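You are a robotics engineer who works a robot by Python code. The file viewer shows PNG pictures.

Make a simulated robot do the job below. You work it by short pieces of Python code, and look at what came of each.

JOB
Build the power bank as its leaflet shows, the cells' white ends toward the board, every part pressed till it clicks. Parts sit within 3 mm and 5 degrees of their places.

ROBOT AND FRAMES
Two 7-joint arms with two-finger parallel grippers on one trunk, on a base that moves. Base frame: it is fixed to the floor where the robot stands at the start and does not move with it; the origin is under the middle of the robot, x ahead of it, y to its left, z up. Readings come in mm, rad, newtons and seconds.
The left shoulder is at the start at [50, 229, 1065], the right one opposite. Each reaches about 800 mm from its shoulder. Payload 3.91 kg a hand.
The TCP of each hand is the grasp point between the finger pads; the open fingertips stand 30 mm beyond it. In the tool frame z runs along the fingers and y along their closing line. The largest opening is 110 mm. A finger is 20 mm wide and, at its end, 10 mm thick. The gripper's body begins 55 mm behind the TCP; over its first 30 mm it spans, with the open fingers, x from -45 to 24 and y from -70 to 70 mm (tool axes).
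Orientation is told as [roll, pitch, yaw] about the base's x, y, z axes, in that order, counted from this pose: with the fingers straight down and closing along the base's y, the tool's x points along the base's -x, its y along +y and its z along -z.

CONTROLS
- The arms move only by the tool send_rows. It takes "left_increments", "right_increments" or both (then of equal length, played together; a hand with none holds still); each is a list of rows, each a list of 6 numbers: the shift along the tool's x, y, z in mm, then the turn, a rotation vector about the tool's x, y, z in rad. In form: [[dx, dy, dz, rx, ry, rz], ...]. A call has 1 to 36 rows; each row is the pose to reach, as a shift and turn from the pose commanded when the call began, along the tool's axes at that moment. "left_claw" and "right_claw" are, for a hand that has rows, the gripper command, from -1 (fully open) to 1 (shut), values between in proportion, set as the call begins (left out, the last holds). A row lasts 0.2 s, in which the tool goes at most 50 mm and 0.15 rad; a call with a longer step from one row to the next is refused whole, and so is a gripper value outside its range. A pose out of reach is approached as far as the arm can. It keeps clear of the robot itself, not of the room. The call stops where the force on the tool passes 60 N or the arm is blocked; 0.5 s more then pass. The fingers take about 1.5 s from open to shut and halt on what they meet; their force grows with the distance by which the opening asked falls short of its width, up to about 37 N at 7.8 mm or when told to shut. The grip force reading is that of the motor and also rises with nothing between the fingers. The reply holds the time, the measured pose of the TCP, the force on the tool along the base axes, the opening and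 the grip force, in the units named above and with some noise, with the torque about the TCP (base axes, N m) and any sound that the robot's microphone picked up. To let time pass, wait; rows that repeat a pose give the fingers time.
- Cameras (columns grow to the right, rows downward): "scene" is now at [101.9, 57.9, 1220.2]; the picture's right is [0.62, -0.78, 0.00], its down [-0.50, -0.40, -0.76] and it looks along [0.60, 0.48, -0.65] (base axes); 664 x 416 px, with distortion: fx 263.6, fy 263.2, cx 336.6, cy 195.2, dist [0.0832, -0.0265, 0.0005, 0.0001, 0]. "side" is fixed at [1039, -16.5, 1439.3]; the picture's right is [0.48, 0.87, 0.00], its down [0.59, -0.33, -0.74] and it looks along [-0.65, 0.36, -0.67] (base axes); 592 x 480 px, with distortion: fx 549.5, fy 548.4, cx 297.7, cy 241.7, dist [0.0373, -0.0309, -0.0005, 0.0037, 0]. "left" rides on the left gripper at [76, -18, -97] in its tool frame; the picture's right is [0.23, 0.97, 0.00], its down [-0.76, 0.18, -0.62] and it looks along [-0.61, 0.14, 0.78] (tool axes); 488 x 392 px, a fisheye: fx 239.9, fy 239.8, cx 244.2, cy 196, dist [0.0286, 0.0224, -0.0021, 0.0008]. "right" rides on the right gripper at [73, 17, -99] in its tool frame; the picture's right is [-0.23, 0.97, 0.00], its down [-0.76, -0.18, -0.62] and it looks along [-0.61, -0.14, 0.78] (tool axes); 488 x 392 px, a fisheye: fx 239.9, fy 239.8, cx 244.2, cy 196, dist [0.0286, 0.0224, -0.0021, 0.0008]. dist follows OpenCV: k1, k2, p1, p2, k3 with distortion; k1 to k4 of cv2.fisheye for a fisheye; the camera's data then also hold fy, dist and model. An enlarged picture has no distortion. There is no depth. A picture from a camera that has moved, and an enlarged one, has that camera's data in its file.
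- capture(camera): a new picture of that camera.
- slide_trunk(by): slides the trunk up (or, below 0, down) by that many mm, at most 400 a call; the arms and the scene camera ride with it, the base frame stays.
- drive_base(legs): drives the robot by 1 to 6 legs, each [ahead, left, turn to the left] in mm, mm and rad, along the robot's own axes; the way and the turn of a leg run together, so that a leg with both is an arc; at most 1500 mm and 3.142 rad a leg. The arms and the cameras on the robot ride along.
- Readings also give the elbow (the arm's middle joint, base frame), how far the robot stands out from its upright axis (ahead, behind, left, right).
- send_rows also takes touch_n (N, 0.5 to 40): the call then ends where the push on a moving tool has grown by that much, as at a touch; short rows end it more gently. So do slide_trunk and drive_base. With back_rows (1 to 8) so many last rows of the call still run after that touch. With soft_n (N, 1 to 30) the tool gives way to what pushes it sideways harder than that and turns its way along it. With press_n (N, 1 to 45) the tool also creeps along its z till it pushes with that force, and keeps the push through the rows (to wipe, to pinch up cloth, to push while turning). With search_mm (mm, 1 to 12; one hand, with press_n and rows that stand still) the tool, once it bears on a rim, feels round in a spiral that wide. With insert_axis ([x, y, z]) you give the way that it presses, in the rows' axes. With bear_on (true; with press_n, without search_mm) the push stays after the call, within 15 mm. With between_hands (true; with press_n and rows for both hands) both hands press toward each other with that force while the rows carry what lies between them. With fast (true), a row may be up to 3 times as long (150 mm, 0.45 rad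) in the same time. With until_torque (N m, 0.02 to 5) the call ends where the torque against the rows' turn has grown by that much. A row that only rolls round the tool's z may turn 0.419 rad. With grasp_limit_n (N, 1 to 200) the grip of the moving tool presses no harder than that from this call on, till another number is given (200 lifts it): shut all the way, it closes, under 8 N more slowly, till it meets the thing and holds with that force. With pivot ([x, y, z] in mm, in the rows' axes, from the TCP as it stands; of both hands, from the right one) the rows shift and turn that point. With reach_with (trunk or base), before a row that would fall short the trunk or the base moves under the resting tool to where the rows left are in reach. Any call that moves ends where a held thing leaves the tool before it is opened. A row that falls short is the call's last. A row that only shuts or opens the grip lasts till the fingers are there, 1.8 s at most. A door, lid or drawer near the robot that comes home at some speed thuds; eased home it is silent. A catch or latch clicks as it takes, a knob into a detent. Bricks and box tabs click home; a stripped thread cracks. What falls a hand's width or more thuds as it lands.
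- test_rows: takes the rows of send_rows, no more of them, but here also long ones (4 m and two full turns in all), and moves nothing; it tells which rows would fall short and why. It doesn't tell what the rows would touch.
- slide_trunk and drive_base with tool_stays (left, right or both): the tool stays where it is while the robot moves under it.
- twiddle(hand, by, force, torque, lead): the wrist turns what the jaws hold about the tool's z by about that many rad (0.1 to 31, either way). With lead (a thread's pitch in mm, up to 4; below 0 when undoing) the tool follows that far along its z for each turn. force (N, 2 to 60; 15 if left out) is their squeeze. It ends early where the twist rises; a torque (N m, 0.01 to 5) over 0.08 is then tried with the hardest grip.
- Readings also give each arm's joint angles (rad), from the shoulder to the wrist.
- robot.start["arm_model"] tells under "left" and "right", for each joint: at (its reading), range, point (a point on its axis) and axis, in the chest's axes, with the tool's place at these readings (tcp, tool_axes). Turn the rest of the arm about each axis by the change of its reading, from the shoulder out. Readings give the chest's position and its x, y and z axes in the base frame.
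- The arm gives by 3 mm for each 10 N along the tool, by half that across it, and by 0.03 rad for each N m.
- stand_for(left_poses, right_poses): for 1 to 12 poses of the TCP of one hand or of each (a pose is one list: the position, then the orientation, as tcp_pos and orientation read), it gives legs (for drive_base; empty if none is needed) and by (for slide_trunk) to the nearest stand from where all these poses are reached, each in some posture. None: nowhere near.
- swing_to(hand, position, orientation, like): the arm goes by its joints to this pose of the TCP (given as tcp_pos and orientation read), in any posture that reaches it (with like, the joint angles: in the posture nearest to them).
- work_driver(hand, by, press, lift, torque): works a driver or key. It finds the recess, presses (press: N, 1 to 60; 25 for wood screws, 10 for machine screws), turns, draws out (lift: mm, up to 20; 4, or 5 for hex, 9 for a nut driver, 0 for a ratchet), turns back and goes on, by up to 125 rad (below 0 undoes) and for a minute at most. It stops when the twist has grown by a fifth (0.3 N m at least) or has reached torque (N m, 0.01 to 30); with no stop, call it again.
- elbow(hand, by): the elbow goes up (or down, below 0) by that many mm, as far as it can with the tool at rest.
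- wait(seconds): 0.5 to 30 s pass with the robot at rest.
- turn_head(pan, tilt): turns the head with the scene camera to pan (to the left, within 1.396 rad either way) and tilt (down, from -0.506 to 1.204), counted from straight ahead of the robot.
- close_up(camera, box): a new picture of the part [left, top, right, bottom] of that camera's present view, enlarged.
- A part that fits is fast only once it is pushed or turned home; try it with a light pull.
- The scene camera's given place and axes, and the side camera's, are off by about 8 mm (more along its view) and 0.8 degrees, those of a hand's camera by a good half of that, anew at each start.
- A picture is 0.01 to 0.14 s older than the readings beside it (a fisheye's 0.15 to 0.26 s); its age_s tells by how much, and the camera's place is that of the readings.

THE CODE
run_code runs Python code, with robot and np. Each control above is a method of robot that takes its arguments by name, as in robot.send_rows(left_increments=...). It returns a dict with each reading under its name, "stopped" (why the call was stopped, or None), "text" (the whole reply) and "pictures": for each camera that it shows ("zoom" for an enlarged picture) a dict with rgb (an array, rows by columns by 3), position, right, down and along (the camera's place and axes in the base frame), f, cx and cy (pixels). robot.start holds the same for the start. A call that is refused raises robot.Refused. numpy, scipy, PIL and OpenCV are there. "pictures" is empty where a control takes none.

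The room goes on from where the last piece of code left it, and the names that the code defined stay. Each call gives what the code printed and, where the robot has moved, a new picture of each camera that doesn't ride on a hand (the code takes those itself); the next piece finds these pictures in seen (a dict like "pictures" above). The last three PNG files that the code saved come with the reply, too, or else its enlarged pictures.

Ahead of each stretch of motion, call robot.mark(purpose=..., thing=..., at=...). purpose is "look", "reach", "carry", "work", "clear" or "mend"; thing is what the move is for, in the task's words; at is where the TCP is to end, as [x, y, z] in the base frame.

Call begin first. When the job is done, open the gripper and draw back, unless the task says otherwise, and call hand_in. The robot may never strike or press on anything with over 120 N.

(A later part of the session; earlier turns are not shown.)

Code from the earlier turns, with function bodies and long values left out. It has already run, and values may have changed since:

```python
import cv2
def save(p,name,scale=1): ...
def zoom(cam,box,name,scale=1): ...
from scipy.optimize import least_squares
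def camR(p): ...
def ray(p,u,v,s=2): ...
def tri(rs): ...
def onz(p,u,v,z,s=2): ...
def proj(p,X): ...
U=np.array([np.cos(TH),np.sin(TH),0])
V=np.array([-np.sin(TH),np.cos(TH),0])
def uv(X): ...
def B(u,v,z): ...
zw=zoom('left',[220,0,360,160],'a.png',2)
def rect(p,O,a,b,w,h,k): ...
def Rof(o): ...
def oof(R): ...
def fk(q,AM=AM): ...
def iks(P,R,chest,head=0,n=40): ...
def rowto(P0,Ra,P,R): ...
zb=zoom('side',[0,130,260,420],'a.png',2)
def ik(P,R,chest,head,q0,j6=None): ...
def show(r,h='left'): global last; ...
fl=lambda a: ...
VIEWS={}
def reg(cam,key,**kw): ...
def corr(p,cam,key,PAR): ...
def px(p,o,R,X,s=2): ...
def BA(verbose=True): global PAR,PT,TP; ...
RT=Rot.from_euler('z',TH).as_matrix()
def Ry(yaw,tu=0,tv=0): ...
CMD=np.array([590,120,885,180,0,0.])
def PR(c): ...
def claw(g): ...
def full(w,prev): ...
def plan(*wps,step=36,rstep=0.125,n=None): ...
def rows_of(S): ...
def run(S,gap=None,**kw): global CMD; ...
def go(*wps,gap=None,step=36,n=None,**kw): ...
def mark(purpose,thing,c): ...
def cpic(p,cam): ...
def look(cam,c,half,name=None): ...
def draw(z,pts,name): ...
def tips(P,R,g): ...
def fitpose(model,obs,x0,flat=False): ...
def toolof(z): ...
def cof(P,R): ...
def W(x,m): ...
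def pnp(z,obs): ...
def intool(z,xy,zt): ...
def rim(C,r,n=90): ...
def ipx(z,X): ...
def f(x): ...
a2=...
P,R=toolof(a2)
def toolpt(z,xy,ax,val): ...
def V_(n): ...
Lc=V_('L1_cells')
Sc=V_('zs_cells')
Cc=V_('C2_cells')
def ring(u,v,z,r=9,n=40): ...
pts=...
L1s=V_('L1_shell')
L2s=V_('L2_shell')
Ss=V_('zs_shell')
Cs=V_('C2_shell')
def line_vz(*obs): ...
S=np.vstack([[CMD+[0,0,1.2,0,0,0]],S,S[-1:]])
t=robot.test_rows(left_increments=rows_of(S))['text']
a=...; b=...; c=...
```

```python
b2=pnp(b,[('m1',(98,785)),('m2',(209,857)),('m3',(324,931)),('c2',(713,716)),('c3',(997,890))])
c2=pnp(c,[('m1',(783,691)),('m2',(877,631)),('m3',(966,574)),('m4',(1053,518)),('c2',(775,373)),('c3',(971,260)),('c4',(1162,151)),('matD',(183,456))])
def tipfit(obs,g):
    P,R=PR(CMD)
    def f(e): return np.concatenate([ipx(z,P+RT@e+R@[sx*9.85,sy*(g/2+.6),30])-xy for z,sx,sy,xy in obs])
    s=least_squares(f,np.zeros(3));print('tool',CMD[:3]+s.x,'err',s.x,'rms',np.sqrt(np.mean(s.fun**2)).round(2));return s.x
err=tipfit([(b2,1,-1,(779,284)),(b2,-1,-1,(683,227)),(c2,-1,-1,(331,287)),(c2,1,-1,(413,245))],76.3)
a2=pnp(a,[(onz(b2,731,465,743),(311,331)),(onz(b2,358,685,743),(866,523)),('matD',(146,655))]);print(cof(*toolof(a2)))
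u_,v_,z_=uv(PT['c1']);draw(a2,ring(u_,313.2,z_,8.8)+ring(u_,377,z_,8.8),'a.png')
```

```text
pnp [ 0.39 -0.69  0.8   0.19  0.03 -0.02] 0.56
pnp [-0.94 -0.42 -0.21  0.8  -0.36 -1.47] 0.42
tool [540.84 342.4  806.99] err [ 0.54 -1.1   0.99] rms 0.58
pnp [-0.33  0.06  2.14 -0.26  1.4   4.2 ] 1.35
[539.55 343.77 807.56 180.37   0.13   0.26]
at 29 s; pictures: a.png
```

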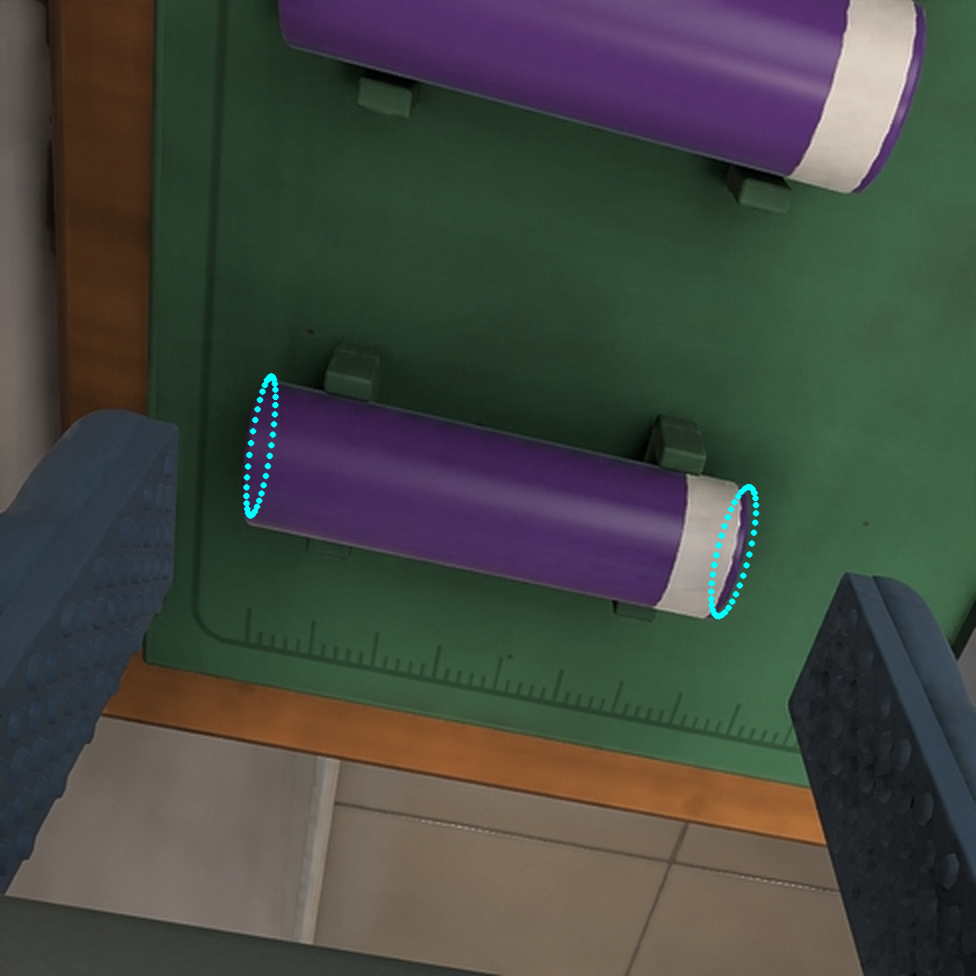

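```python
t=(539.4,345.5,789.9)
mark('reach','first cell',t)
r=go(t,step=14)
def purple(z):
    o=np.array(z['rgb'],float);return (o[...,2]>1.5*o[...,1])&(o[...,0]>1.25*o[...,1])&(o[...,2]>35)
def cellcheck(c):
    z=look('left',c,55);P,R=toolof(z);exp=proj(z,P+R@[0,-4,34]);n,lab,st,ce=cv2.connectedComponentsWithStats(purple(z).astype(np.uint8))
    k=min([i for i in range(1,n) if st[i,4]>2000],key=lambda i:np.linalg.norm(ce[i]-exp));print('cell px',ce[k],exp);return np.linalg.norm(ce[k]-exp)<16
if cellcheck((539.4,345,760)):
    r=run([CMD]*4,gap=0,grasp_limit_n=28)
a=look('left',(539.4,345,760),50,'a.png')
b=look('side',(545,340,770),50,'b.png')
c=look('scene',(545,340,770),50,'c.png')
```

```text
t 30.6 stop None | tcp [539.93 346.1  789.6 ] o [   0.      0.   -180.02] F [0.03 0.1  0.3 ] M [-0.01, 0.01, -0.01] gap 76.3 0.1
   q [0.749, 1.569, -1.016, 1.688, -1.604, 1.307, -0.019] elbow [ 248.34  318.69 1059.4 ] chest [309.8, -141.2, 1066.0]
   left joints allow a turn about the tool's z of : [2.967, -2.967]
cell px [220.24 255.96] [229.6  258.94]
t 31.9 stop None | tcp [540.09 346.27 789.8 ] o [   0.      0.   -180.02] F [-0.13 -0.8   0.3 ] M [0.01, -0.03, -0.03] gap 62.8 24.9
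   q [0.75, 1.569, -1.014, 1.688, -1.602, 1.309, -0.019] elbow [ 248.34  318.69 1059.4 ] chest [309.8, -141.2, 1066.0]
   left_mean force : [0.05, 0.21, 0.11]
   right_mean force : [-0.12, -0.11, 0.01]
   left joints allow a turn about the tool's z of : [2.967, -2.967]
at 32 s; pictures: scene, side, a.png, b.png, c.png
```

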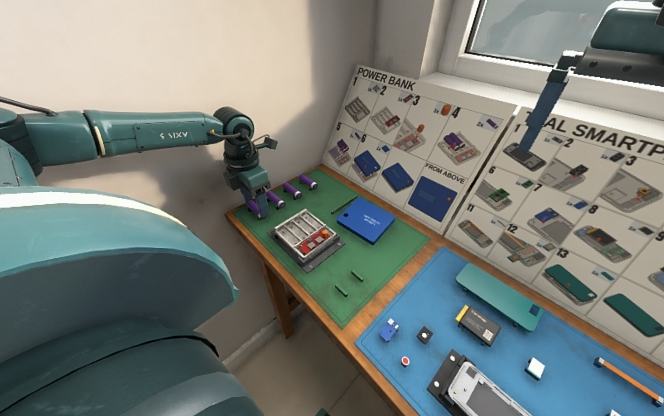

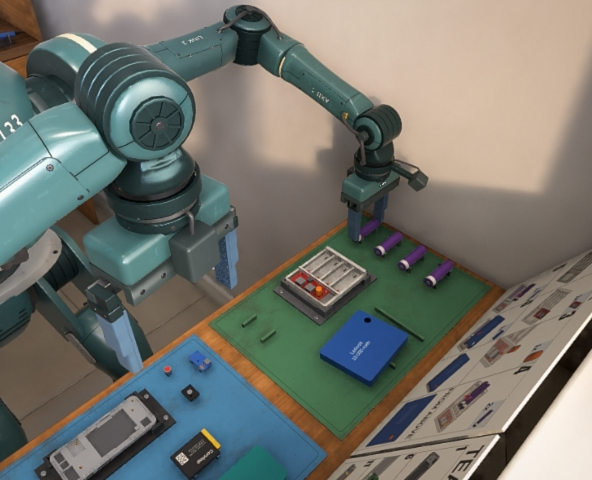

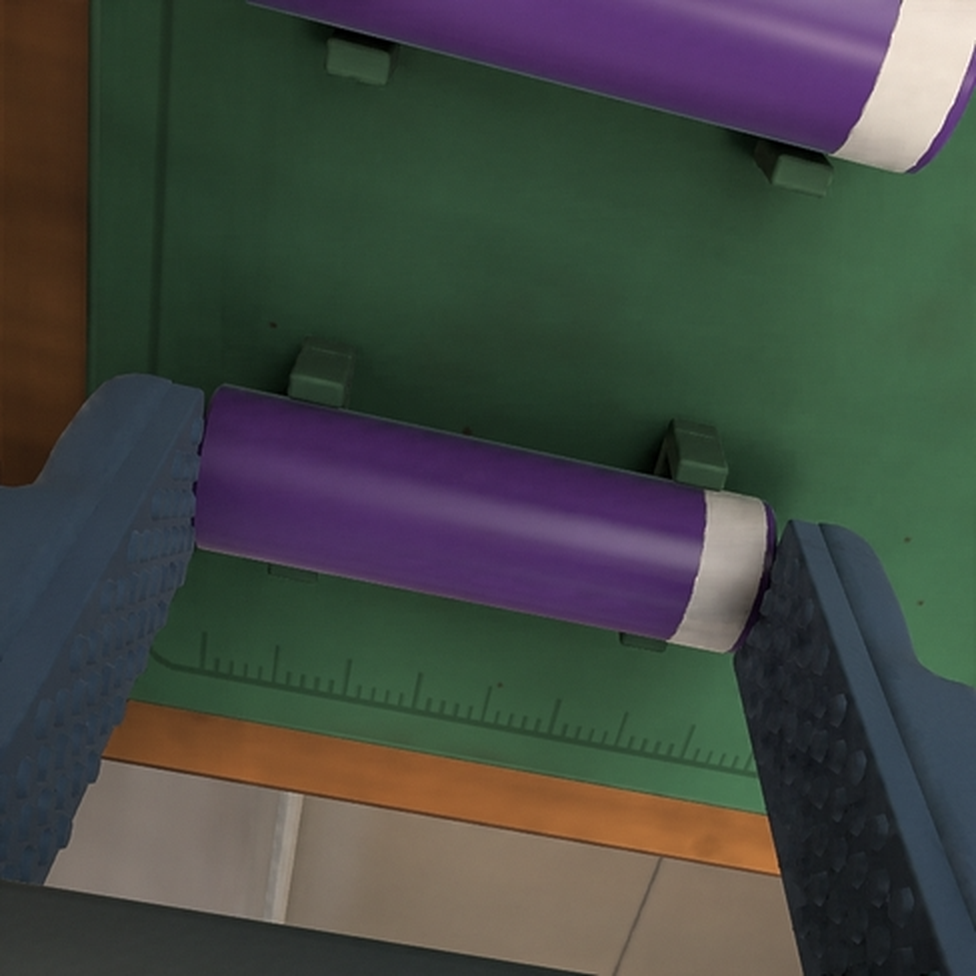

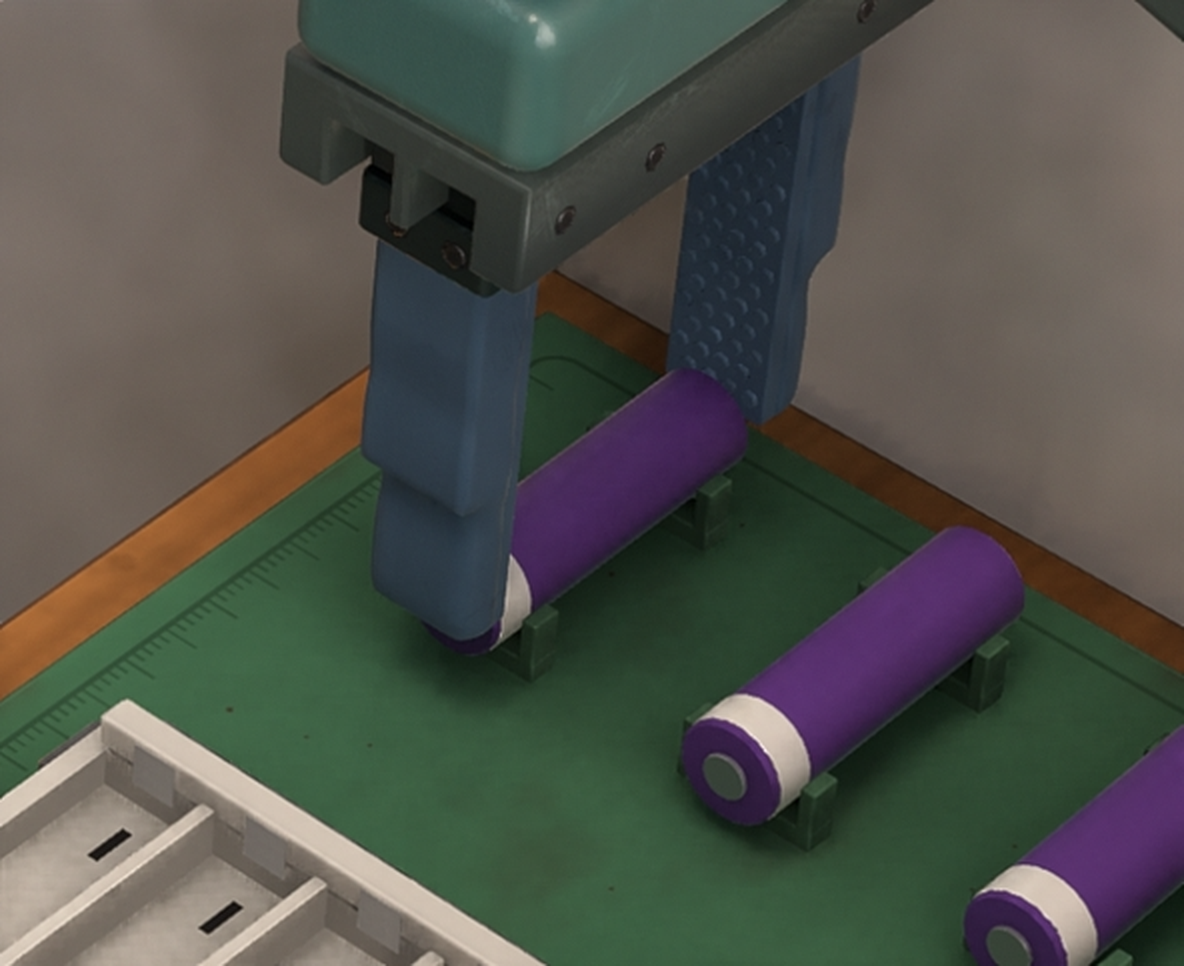

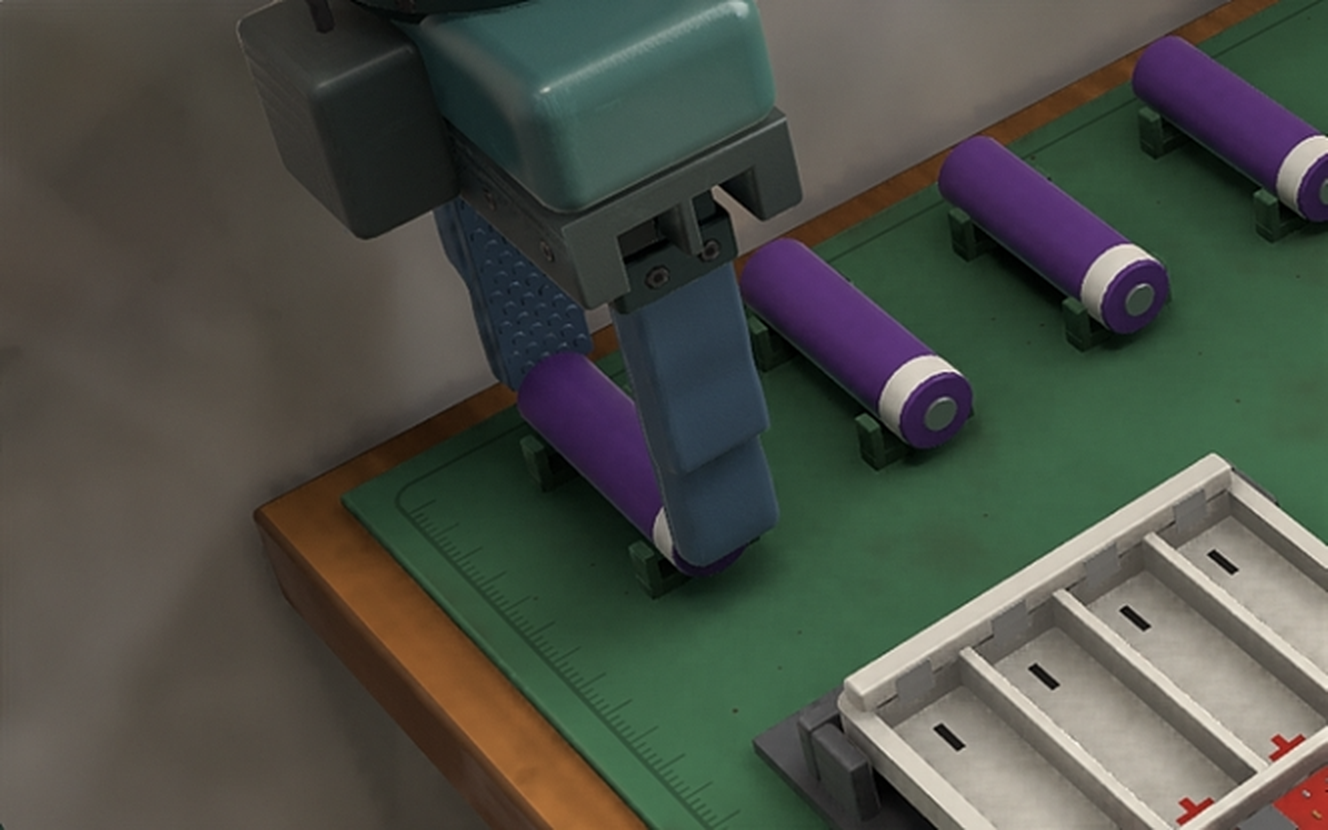

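```python
mark('carry','first cell',(541,209,804))
S=plan((539.4,345,855),(541,209,860),(541,209,819),step=30);r=run(np.vstack([S,S[-1:]]))
a=look('left',(555,209,775),55,'a.png')
b=look('side',(555,209,780),50,'b.png')
c=look('scene',(555,209,780),50,'c.png')
```

```text
t 34.3 stop None | tcp [542.32 209.08 819.6 ] o [   0.      0.   -180.02] F [0.25 0.13 0.4 ] M [0.01, 0.02, -0.02] gap 62.8 25.7
   q [0.764, 1.508, -0.934, 2.107, -1.695, 1.45, 0.449] elbow [ 263.5   322.34 1047.9 ] chest [309.8, -141.2, 1066.0]
   left joints allow a turn about the tool's z of : [3.316, -2.443]
at 34 s; pictures: scene, side, a.png, b.png, c.png
```

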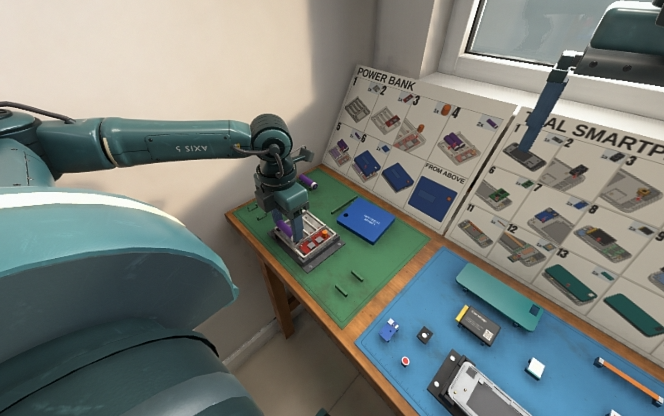

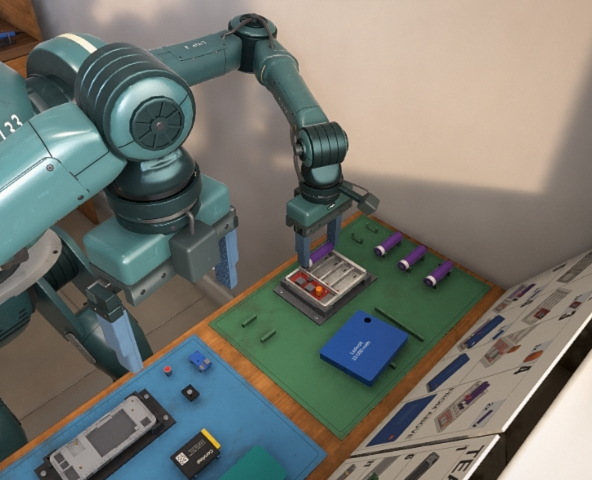

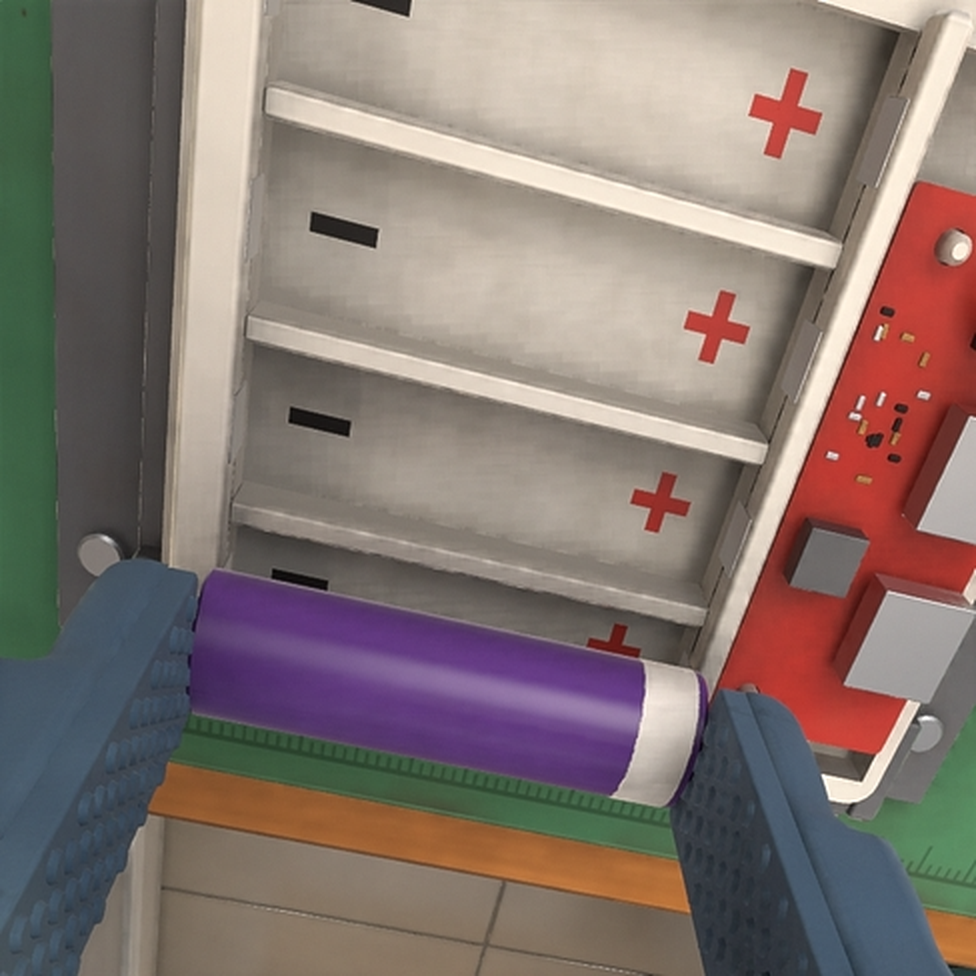

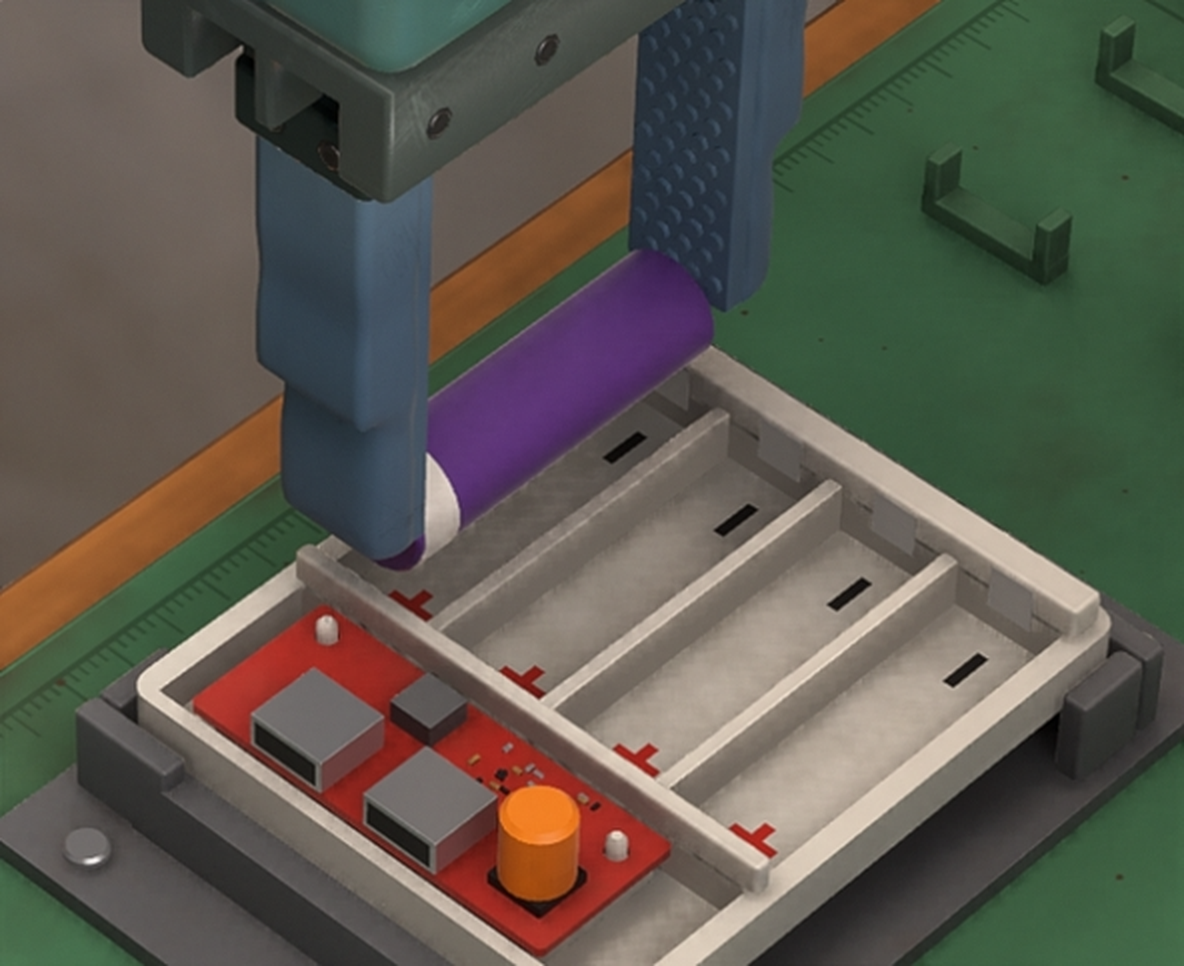

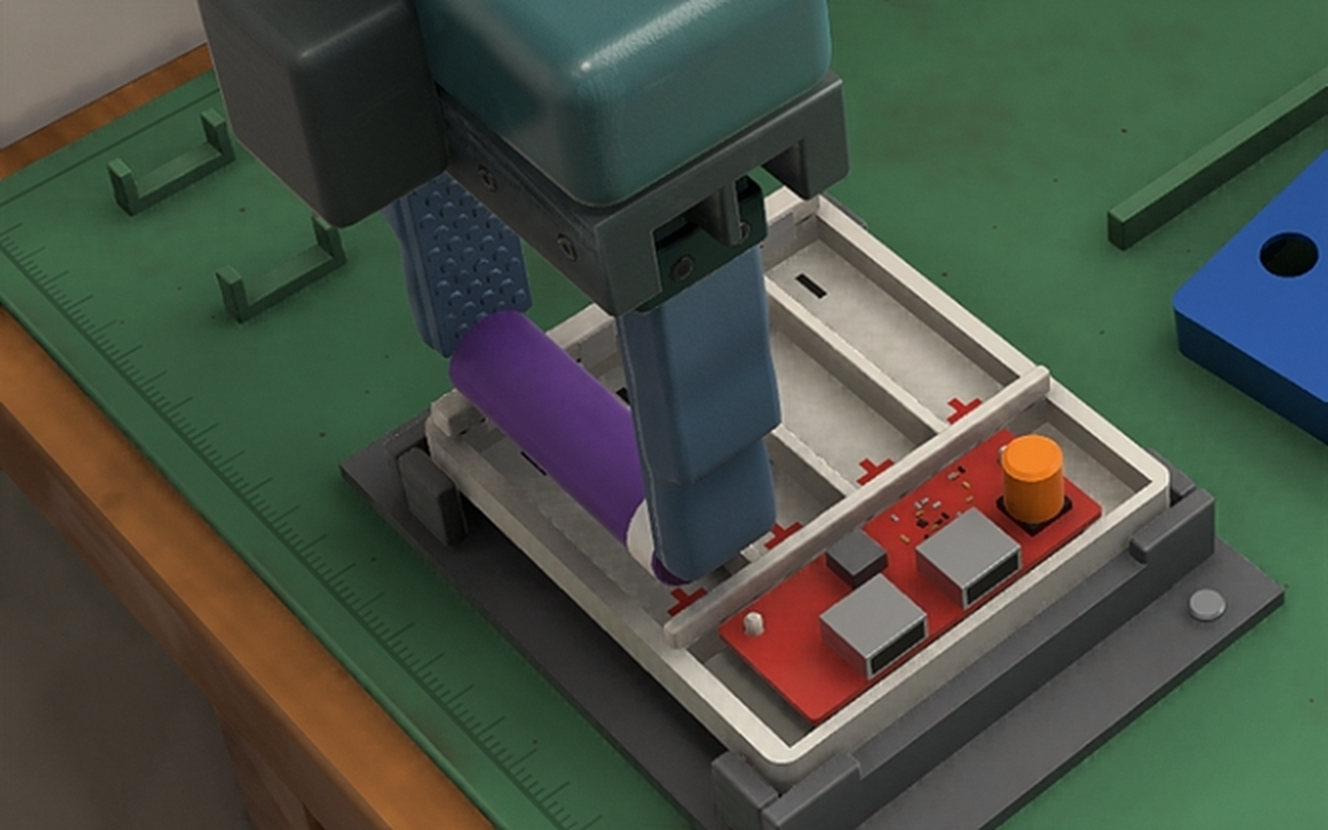

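```python
def marks(z):
    o=np.array(z['rgb'],float);out=[]
    red=(o[...,0]>1.8*o[...,1])&(o[...,0]>1.8*o[...,2])&(o[...,0]>50);g=o.mean(2);blk=(g<0.58*cv2.medianBlur(g.astype(np.uint8),41))&(np.ptp(o,axis=2)<25)
    for pre,m,A in (('p',red,27),('m',blk,18)):
        n,lab,st,ce=cv2.connectedComponentsWithStats(m.astype(np.uint8))
        for i in '1234':
            X=PT[pre+i];e=proj(z,X);J=np.stack([proj(z,X+U)-e,proj(z,X+V)-e]);k=abs(np.linalg.det(J))
            cand=[j for j in range(1,n) if np.linalg.norm(ce[j]-e)<16 and 0.8<st[j,4]/k/A<1.3 and st[j,0]>0 and st[j,1]>0 and st[j,0]+st[j,2]<o.shape[1] and st[j,1]+st[j,3]<o.shape[0]]
            if len(cand)==1: out.append((pre+i,(ce[cand[0]]+.5)*2-.5));print(pre+i,out[-1][1],round(st[cand[0],4]/k,1),end='; ')
    print();return out
a2=pnp(a,marks(a));P,R=toolof(a2);print(cof(P,R),CMD)
b2=pnp(b,[('m1',(625,447)),('m2',(736,520)),('m3',(849,594)),('m4',(965,670)),('screwA',(87,846))])
c2=pnp(c,[('m4',(811,285)),('screwB',(1207,603)),('plateD',(340,466)),('lidhole',(1289,255))])
tipfit([(b2,1,-1,(724,313)),(c2,-1,-1,(446,359)),(c2,1,-1,(533,307))],62.8)
def axisfit(obs,x0):
    def f(x):
        res=[]
        for z,xy in obs:
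            o,d=ray(z,*xy);n=np.cross(d,V+x[3]*U);n/=np.linalg.norm(n);res.append(abs((B(x[0],209,x[1])-o)@n)-x[2])
        return res
    s=least_squares(f,x0);print('axis u,z,r,slope',s.x,np.degrees(s.x[3]),s.fun);return s.x
axisfit([(a2,(220,571)),(a2,(645,660)),(a2,(200,715)),(a2,(612,796)),(b2,(432,401)),(b2,(630,257)),(b2,(460,528)),(c2,(455,386)),(c2,(626,542)),(c2,(535,324))],[540,786,8.8,0])
print('slot ends',uv(onz(a2,266,108,770.7)),uv(onz(a2,839,255,770.7)),uv(onz(a2,247,330,770.7)),uv(onz(a2,765,455,770.7)))
print('cell ends',uv(onz(a2,193,640,793)),uv(onz(a2,705,740,793)))
print('cap',uv(tri([ray(b2,539,813),ray(c2,1033,455)])[0]))
```

```text
p2 [659.96 502.4 ] 26.2; p3 [716.44 326.81] 25.8; p4 [785.15 113.36] 26.2; m2 [319.19 421.57] 15.7; m3 [343.13 229.47] 15.9; 
pnp [ 0.5  -1.2   0.39 -0.12 -0.46 -0.94] 0.37
[540.56 209.23 818.57 180.06  -0.06   0.17] [541. 209. 819. 180.   0.   0.]
pnp [-0.36  0.38 -0.34 -0.16  0.13  0.24] 0.29
pnp [-0.05  0.06 -0.06 -0.   -0.04 -0.07] 0.5
tool [540.74 208.82 819.43] err [-0.26 -0.18  0.43] rms 0.86
axis u,z,r,slope [540.29 785.1    8.85  -0.01] -0.3395205485783081 [-0.05  0.1   0.18  0.29 -0.39 -0.2  -0.17  0.14 -0.04  0.14]
slot ends [594.91 240.98 770.7 ] [595.94 176.68 770.7 ] [573.32 240.98 770.7 ] [573.73 176.63 770.7 ]
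cell ends [544.05 240.73 793.  ] [544.98 177.68 793.  ]
cap [595.78 152.36 784.14]
at 34 s; pictures: none, as the robot has not moved
```

```python
mark('work','first cell',(541.2,208.7,803))
S=np.array([[541.2,208.7,z,179.9,0,0] for z in (816.5,813.5,810.5,808,806.2,804.8,803.8,803,802.2)])
r=run(S,touch_n=10)
a=look('left',(555,209,772),55,'a.png')
b=look('side',(555,209,780),50,'b.png')
```

```text
t 36.5 stop None | tcp [542.16 208.19 804.4 ] o [  -0.11    0.   -180.02] F [-0.67  0.2   5.5 ] M [-0.04, 0.05, 0.0] gap 62.8 25.1
   q [0.74, 1.496, -0.949, 2.096, -1.724, 1.419, 0.45] elbow [ 265.09  318.21 1043.3 ] chest [309.7, -141.6, 1066.0]
   left joints allow a turn about the tool's z of : [3.316, -2.443]
   heard : snap
at 36 s; pictures: scene, side, a.png, b.png
```

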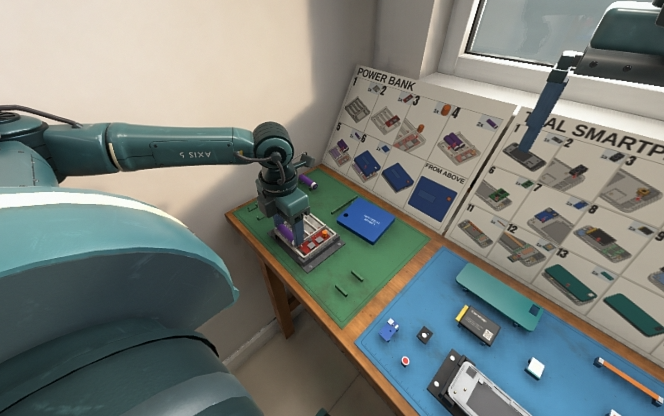

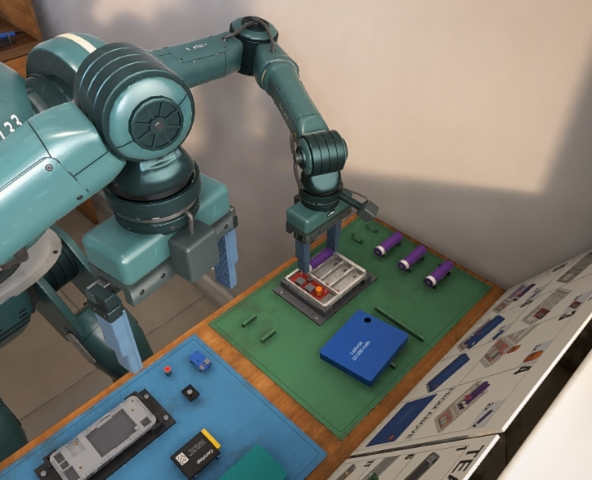

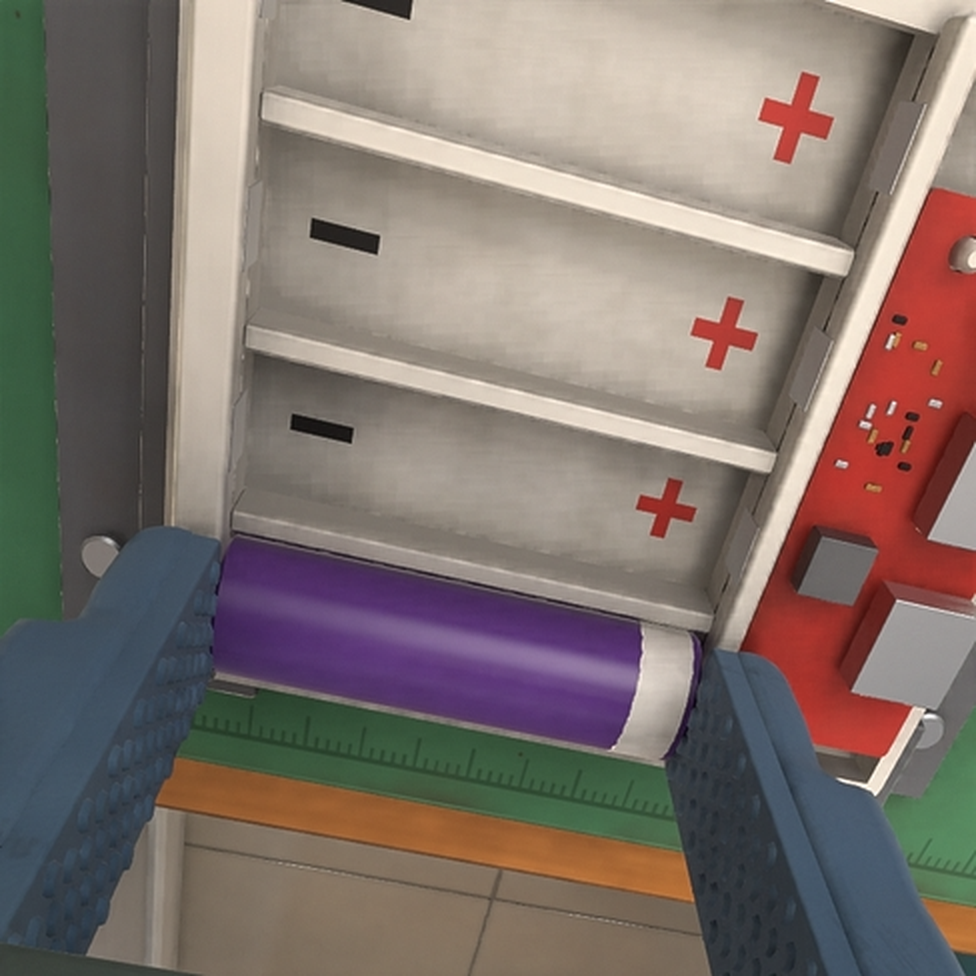

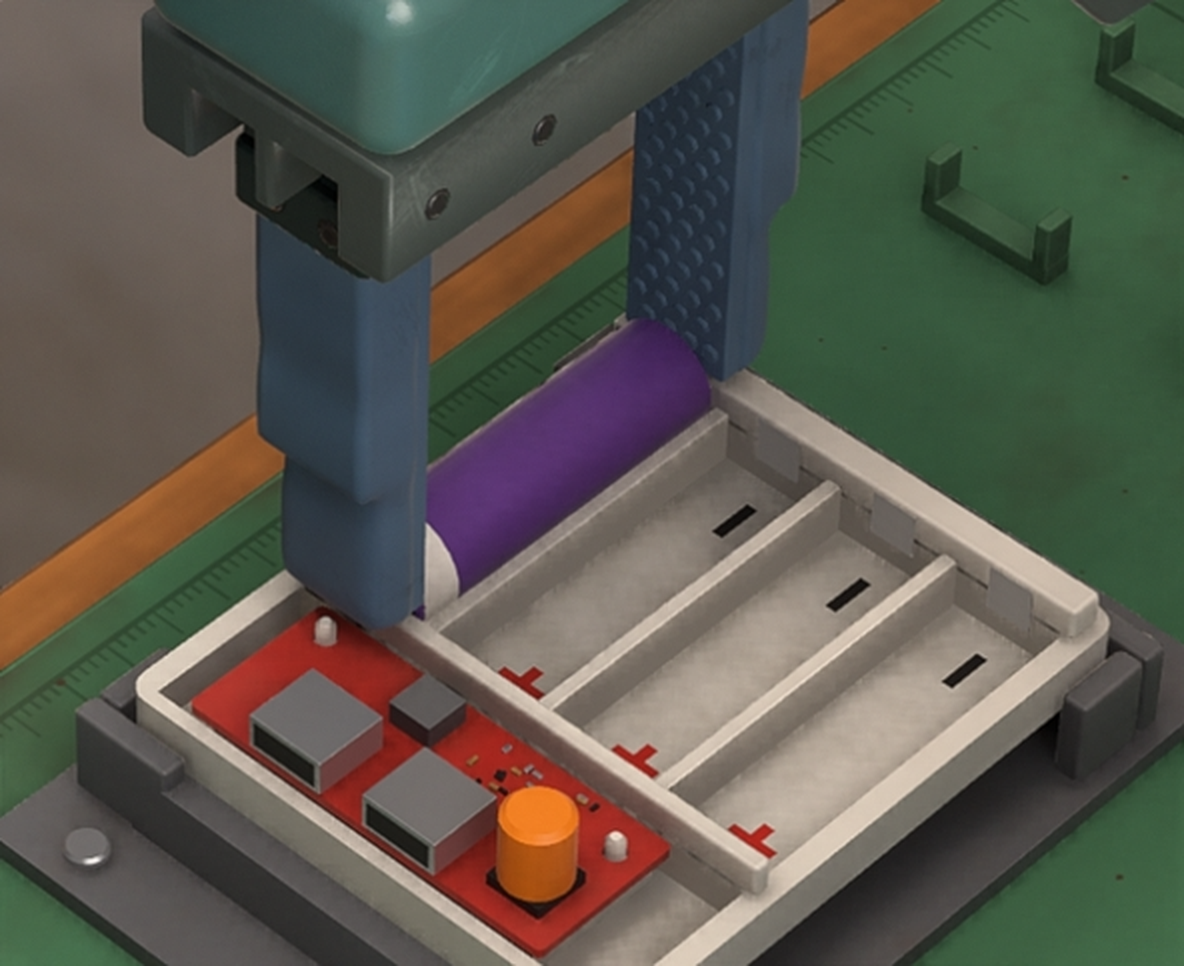

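```python
def fetch(name,t,c):
    S=plan((CMD[0],CMD[1],848),(t[0],t[1]-1,845,180),t,step=30);S=np.vstack([[CMD+[0,0,1.5,0,0,0]]*2,S,S[-1:]])
    mark('reach',name,t);r=run(S,gap=75)
    if r['stopped'] is None and np.linalg.norm(r['left_force'])<2.5 and cellcheck(c):
        r=run([CMD]*4,gap=0,grasp_limit_n=28);return 61<r['left_finger_gap']<65
    return False
ok=fetch('second cell',(594.4,345.2,790.0),(594,345,760));print(ok)
a=look('left',(594,345,760),50,'a.png')
b=look('side',(594,340,770),50,'b.png')
c=look('scene',(565,209,775),50,'c.png')
```

```text
t 39.0 stop None | tcp [593.95 345.02 790.  ] o [   0.      0.   -180.08] F [0.63 0.02 0.  ] M [0.0, -0.03, 0.01] gap 74.9 0.1
   q [0.859, 1.374, -1.0, 1.518, -1.695, 1.435, -0.026] elbow [ 299.96  318.32 1021.9 ] chest [312.5, -141.2, 1064.6]
   left joints allow a turn about the tool's z of : [2.967, -2.967]
cell px [220.26 252.16] [231.23 255.99]
t 40.6 stop None | tcp [595.28 344.94 790.9 ] o [  -0.11    0.   -180.02] F [-0.26 -0.86  0.3 ] M [-0.01, -0.02, 0.02] gap 63.2 25.6
   q [0.86, 1.374, -0.998, 1.52, -1.695, 1.436, -0.026] elbow [ 299.96  318.32 1021.9 ] chest [312.5, -141.2, 1064.6]
   left_mean force : [0.05, 0.09, 0.48]
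   right_mean force : [-0.16, 0.12, -0.15]
   left joints allow a turn about the tool's z of : [2.967, -2.967]
True
at 41 s; pictures: scene, side, a.png, b.png, c.png
```

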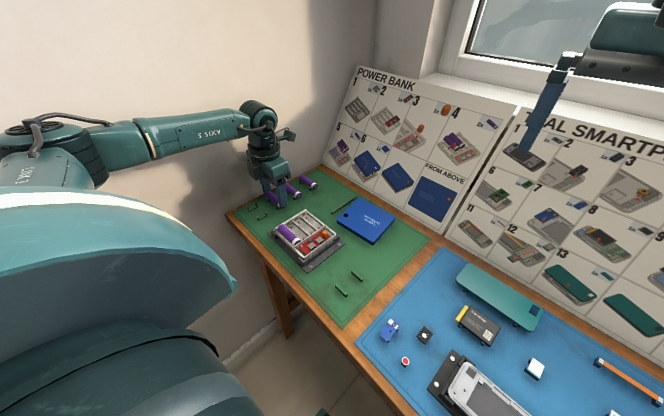

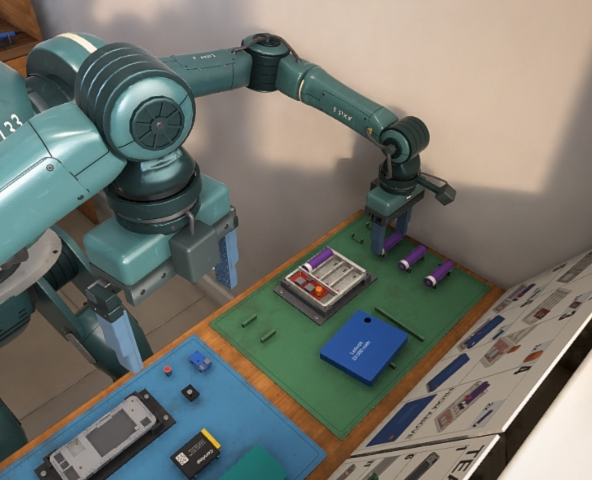

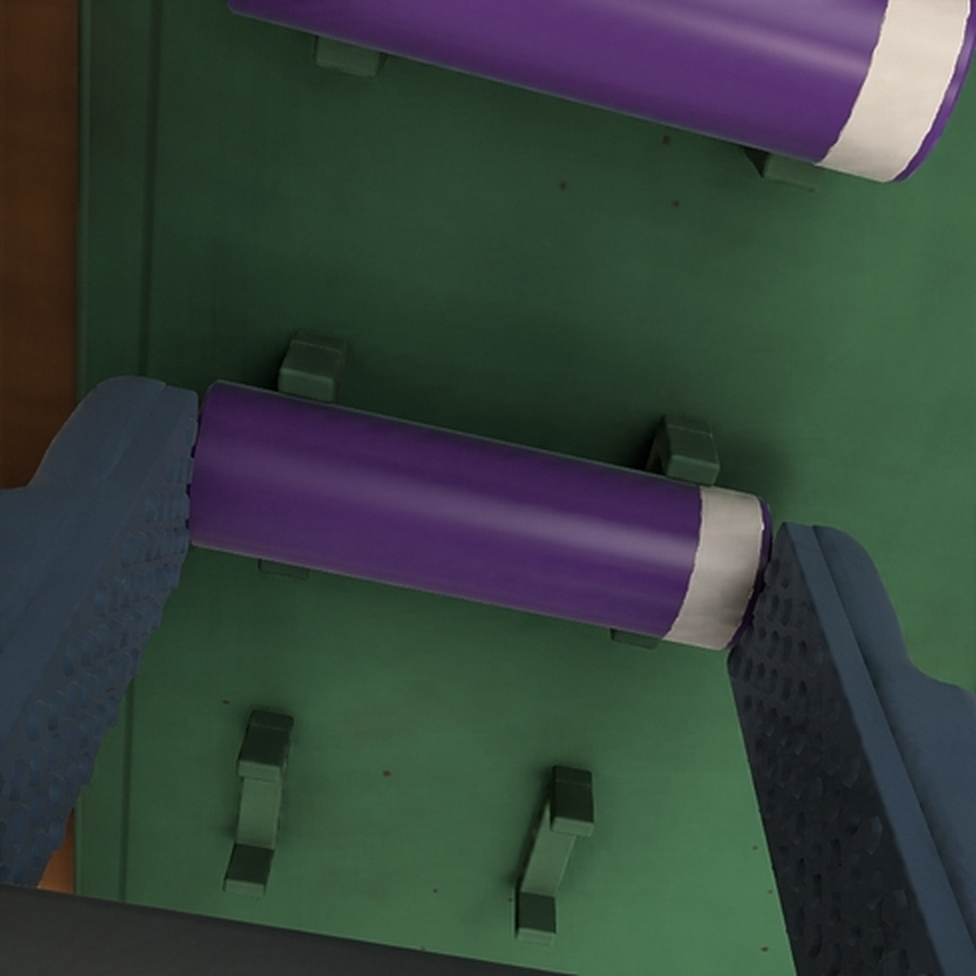

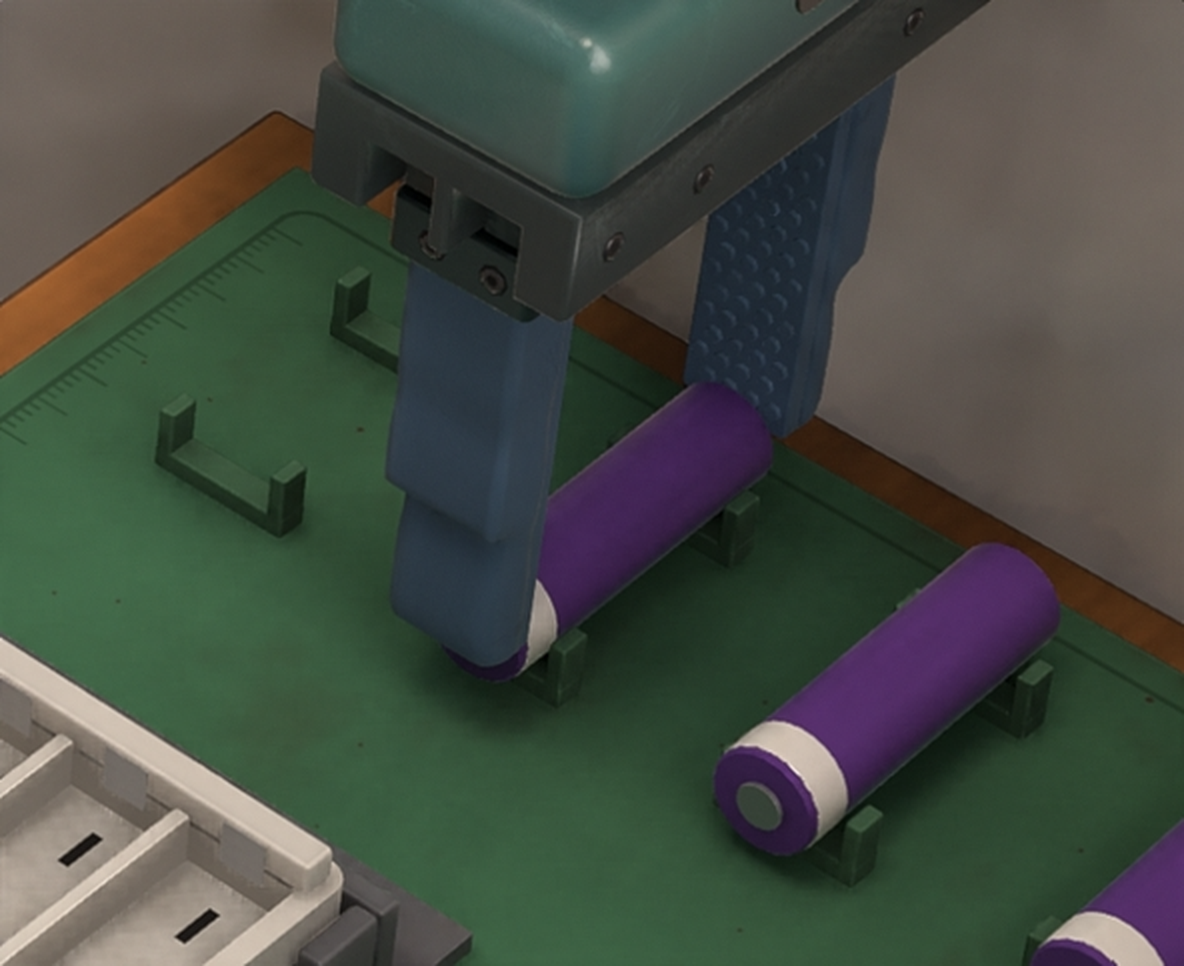

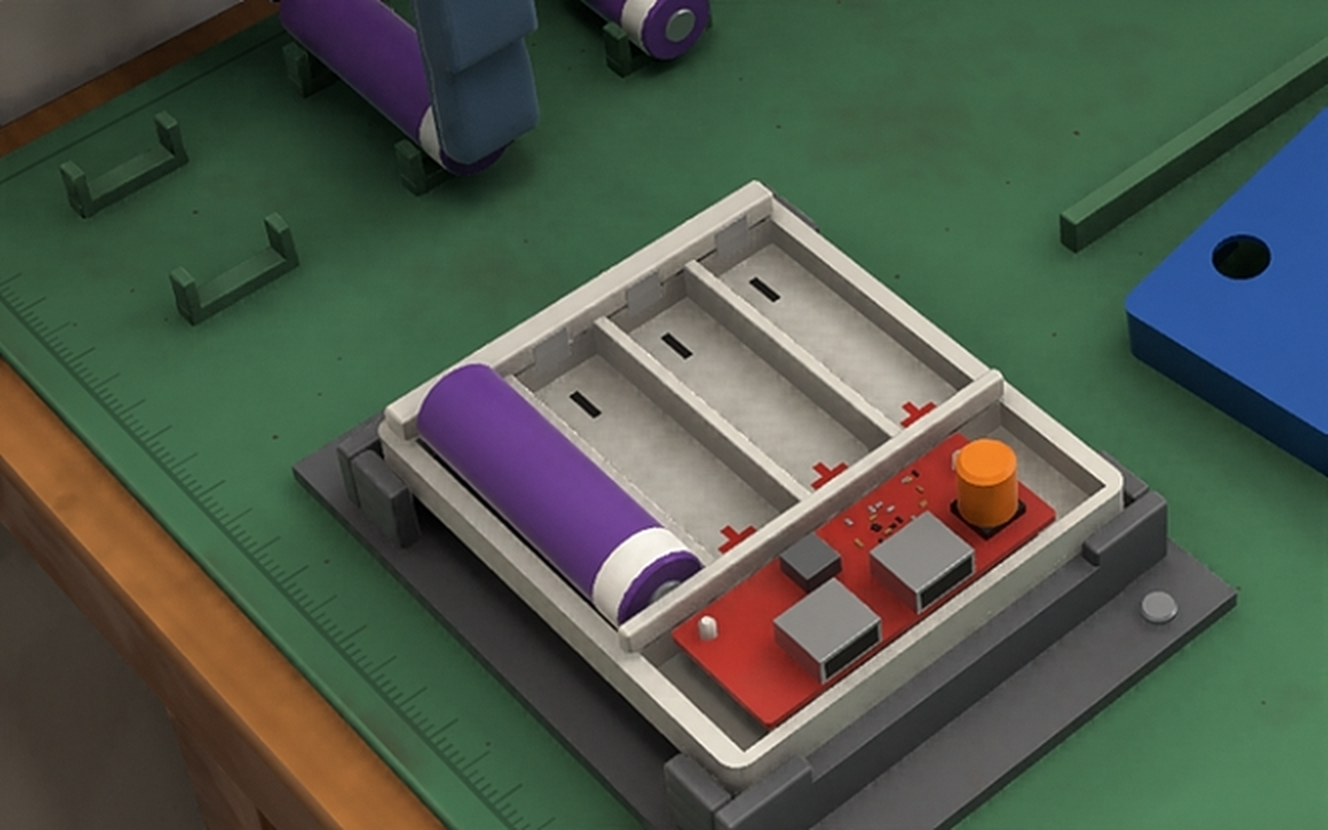

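```python
def bring(name,u,v=208.8):
    mark('carry',name,(u,v,804))
    S=plan((CMD[0],CMD[1]-.5,855),(u,v,860,179.9),(u,v,819),step=30);return run(np.vstack([S,S[-1:]]))
def cellpose(slot,extra=()):
    us=uv(PT['m%d'%slot])[0]
    a=look('left',(us+12,209,775),55,'a.png');a2=pnp(a,marks(a)+list(extra));P,R=toolof(a2);print('tool',cof(P,R),CMD)
    b=look('side',(us+10,209,780),50,'b.png');obs=[]
    for z in (a2,b):
        m=purple(z).astype(np.float32)
        for y in (-22,-10,2,14):
            C=P+R@[0,y,33.7];e=proj(z,C);ax=proj(z,C+V)-e;n=np.array([-ax[1],ax[0]])/np.linalg.norm(ax);k=z['f']/((C-z['position'])@z['along'])
            if (proj(z,C+U)-e)@n<0: n=-n
            ts=np.arange(4*k,13*k,.25);q=(e+np.outer(ts,n)).astype(np.float32);val=cv2.remap(m,q[None,:,0],q[None,:,1],cv2.INTER_LINEAR)[0]
            i=np.nonzero(val>.5)[0]
            if len(i) and i[-1]<len(ts)-1: obs.append((z,(q[i[-1]]+.5*n+.5)*2-.5))
    def f(x):
        res=[]
        for z,xy in obs:
            o,d=ray(z,*xy);n=np.cross(d,V+x[2]*U);n/=np.linalg.norm(n);res.append(abs((B(x[0],209,x[1])-o)@n)-8.85)
        return res+[x[1]-(P[2]-33.6)]
    s=least_squares(f,[us,785,0]);print('cell u,z,slope',s.x,np.degrees(s.x[2]).round(2),s.fun,'slot',us)
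    return us-s.x[0],208.85-uv(P)[1]
r=bring('second cell',562.9);print(cellpose(2))
```

```text
t 42.9 stop None | tcp [564.16 209.6  818.2 ] o [  -0.11    0.   -180.02] F [ 1.  -0.5 -0.5] M [-0.01, -0.04, 0.01] gap 63.2 25.0
   q [0.843, 1.426, -0.976, 2.037, -1.716, 1.501, 0.443] elbow [ 286.54  319.48 1031.7 ] chest [312.5, -141.2, 1064.6]
   left joints allow a turn about the tool's z of : [3.316, -2.443]
p3 [683.91 491.53] 25.6; p4 [741.19 313.85] 26.1; m3 [337.71 410.03] 15.7; m4 [362.44 215.34] 15.7; 
pnp [ 0.72  0.73 -0.19  0.03 -0.16 -1.26] 0.31
tool [562.95 209.47 819.07 180.01   0.14   0.13] [562.9 208.8 819.  179.9   0.    0. ]
cell u,z,slope [563.01 785.47  -0.  ] -0.0 [ 0.08 -0.02 -0.01 -0.01 -0.02 -0.04 -0.05  0.07  0.01] slot 562.4646575286375
(np.float64(-0.5500097109169246), np.float64(-0.6198123185270958))
at 43 s; pictures: scene, side, a.png, b.png
```

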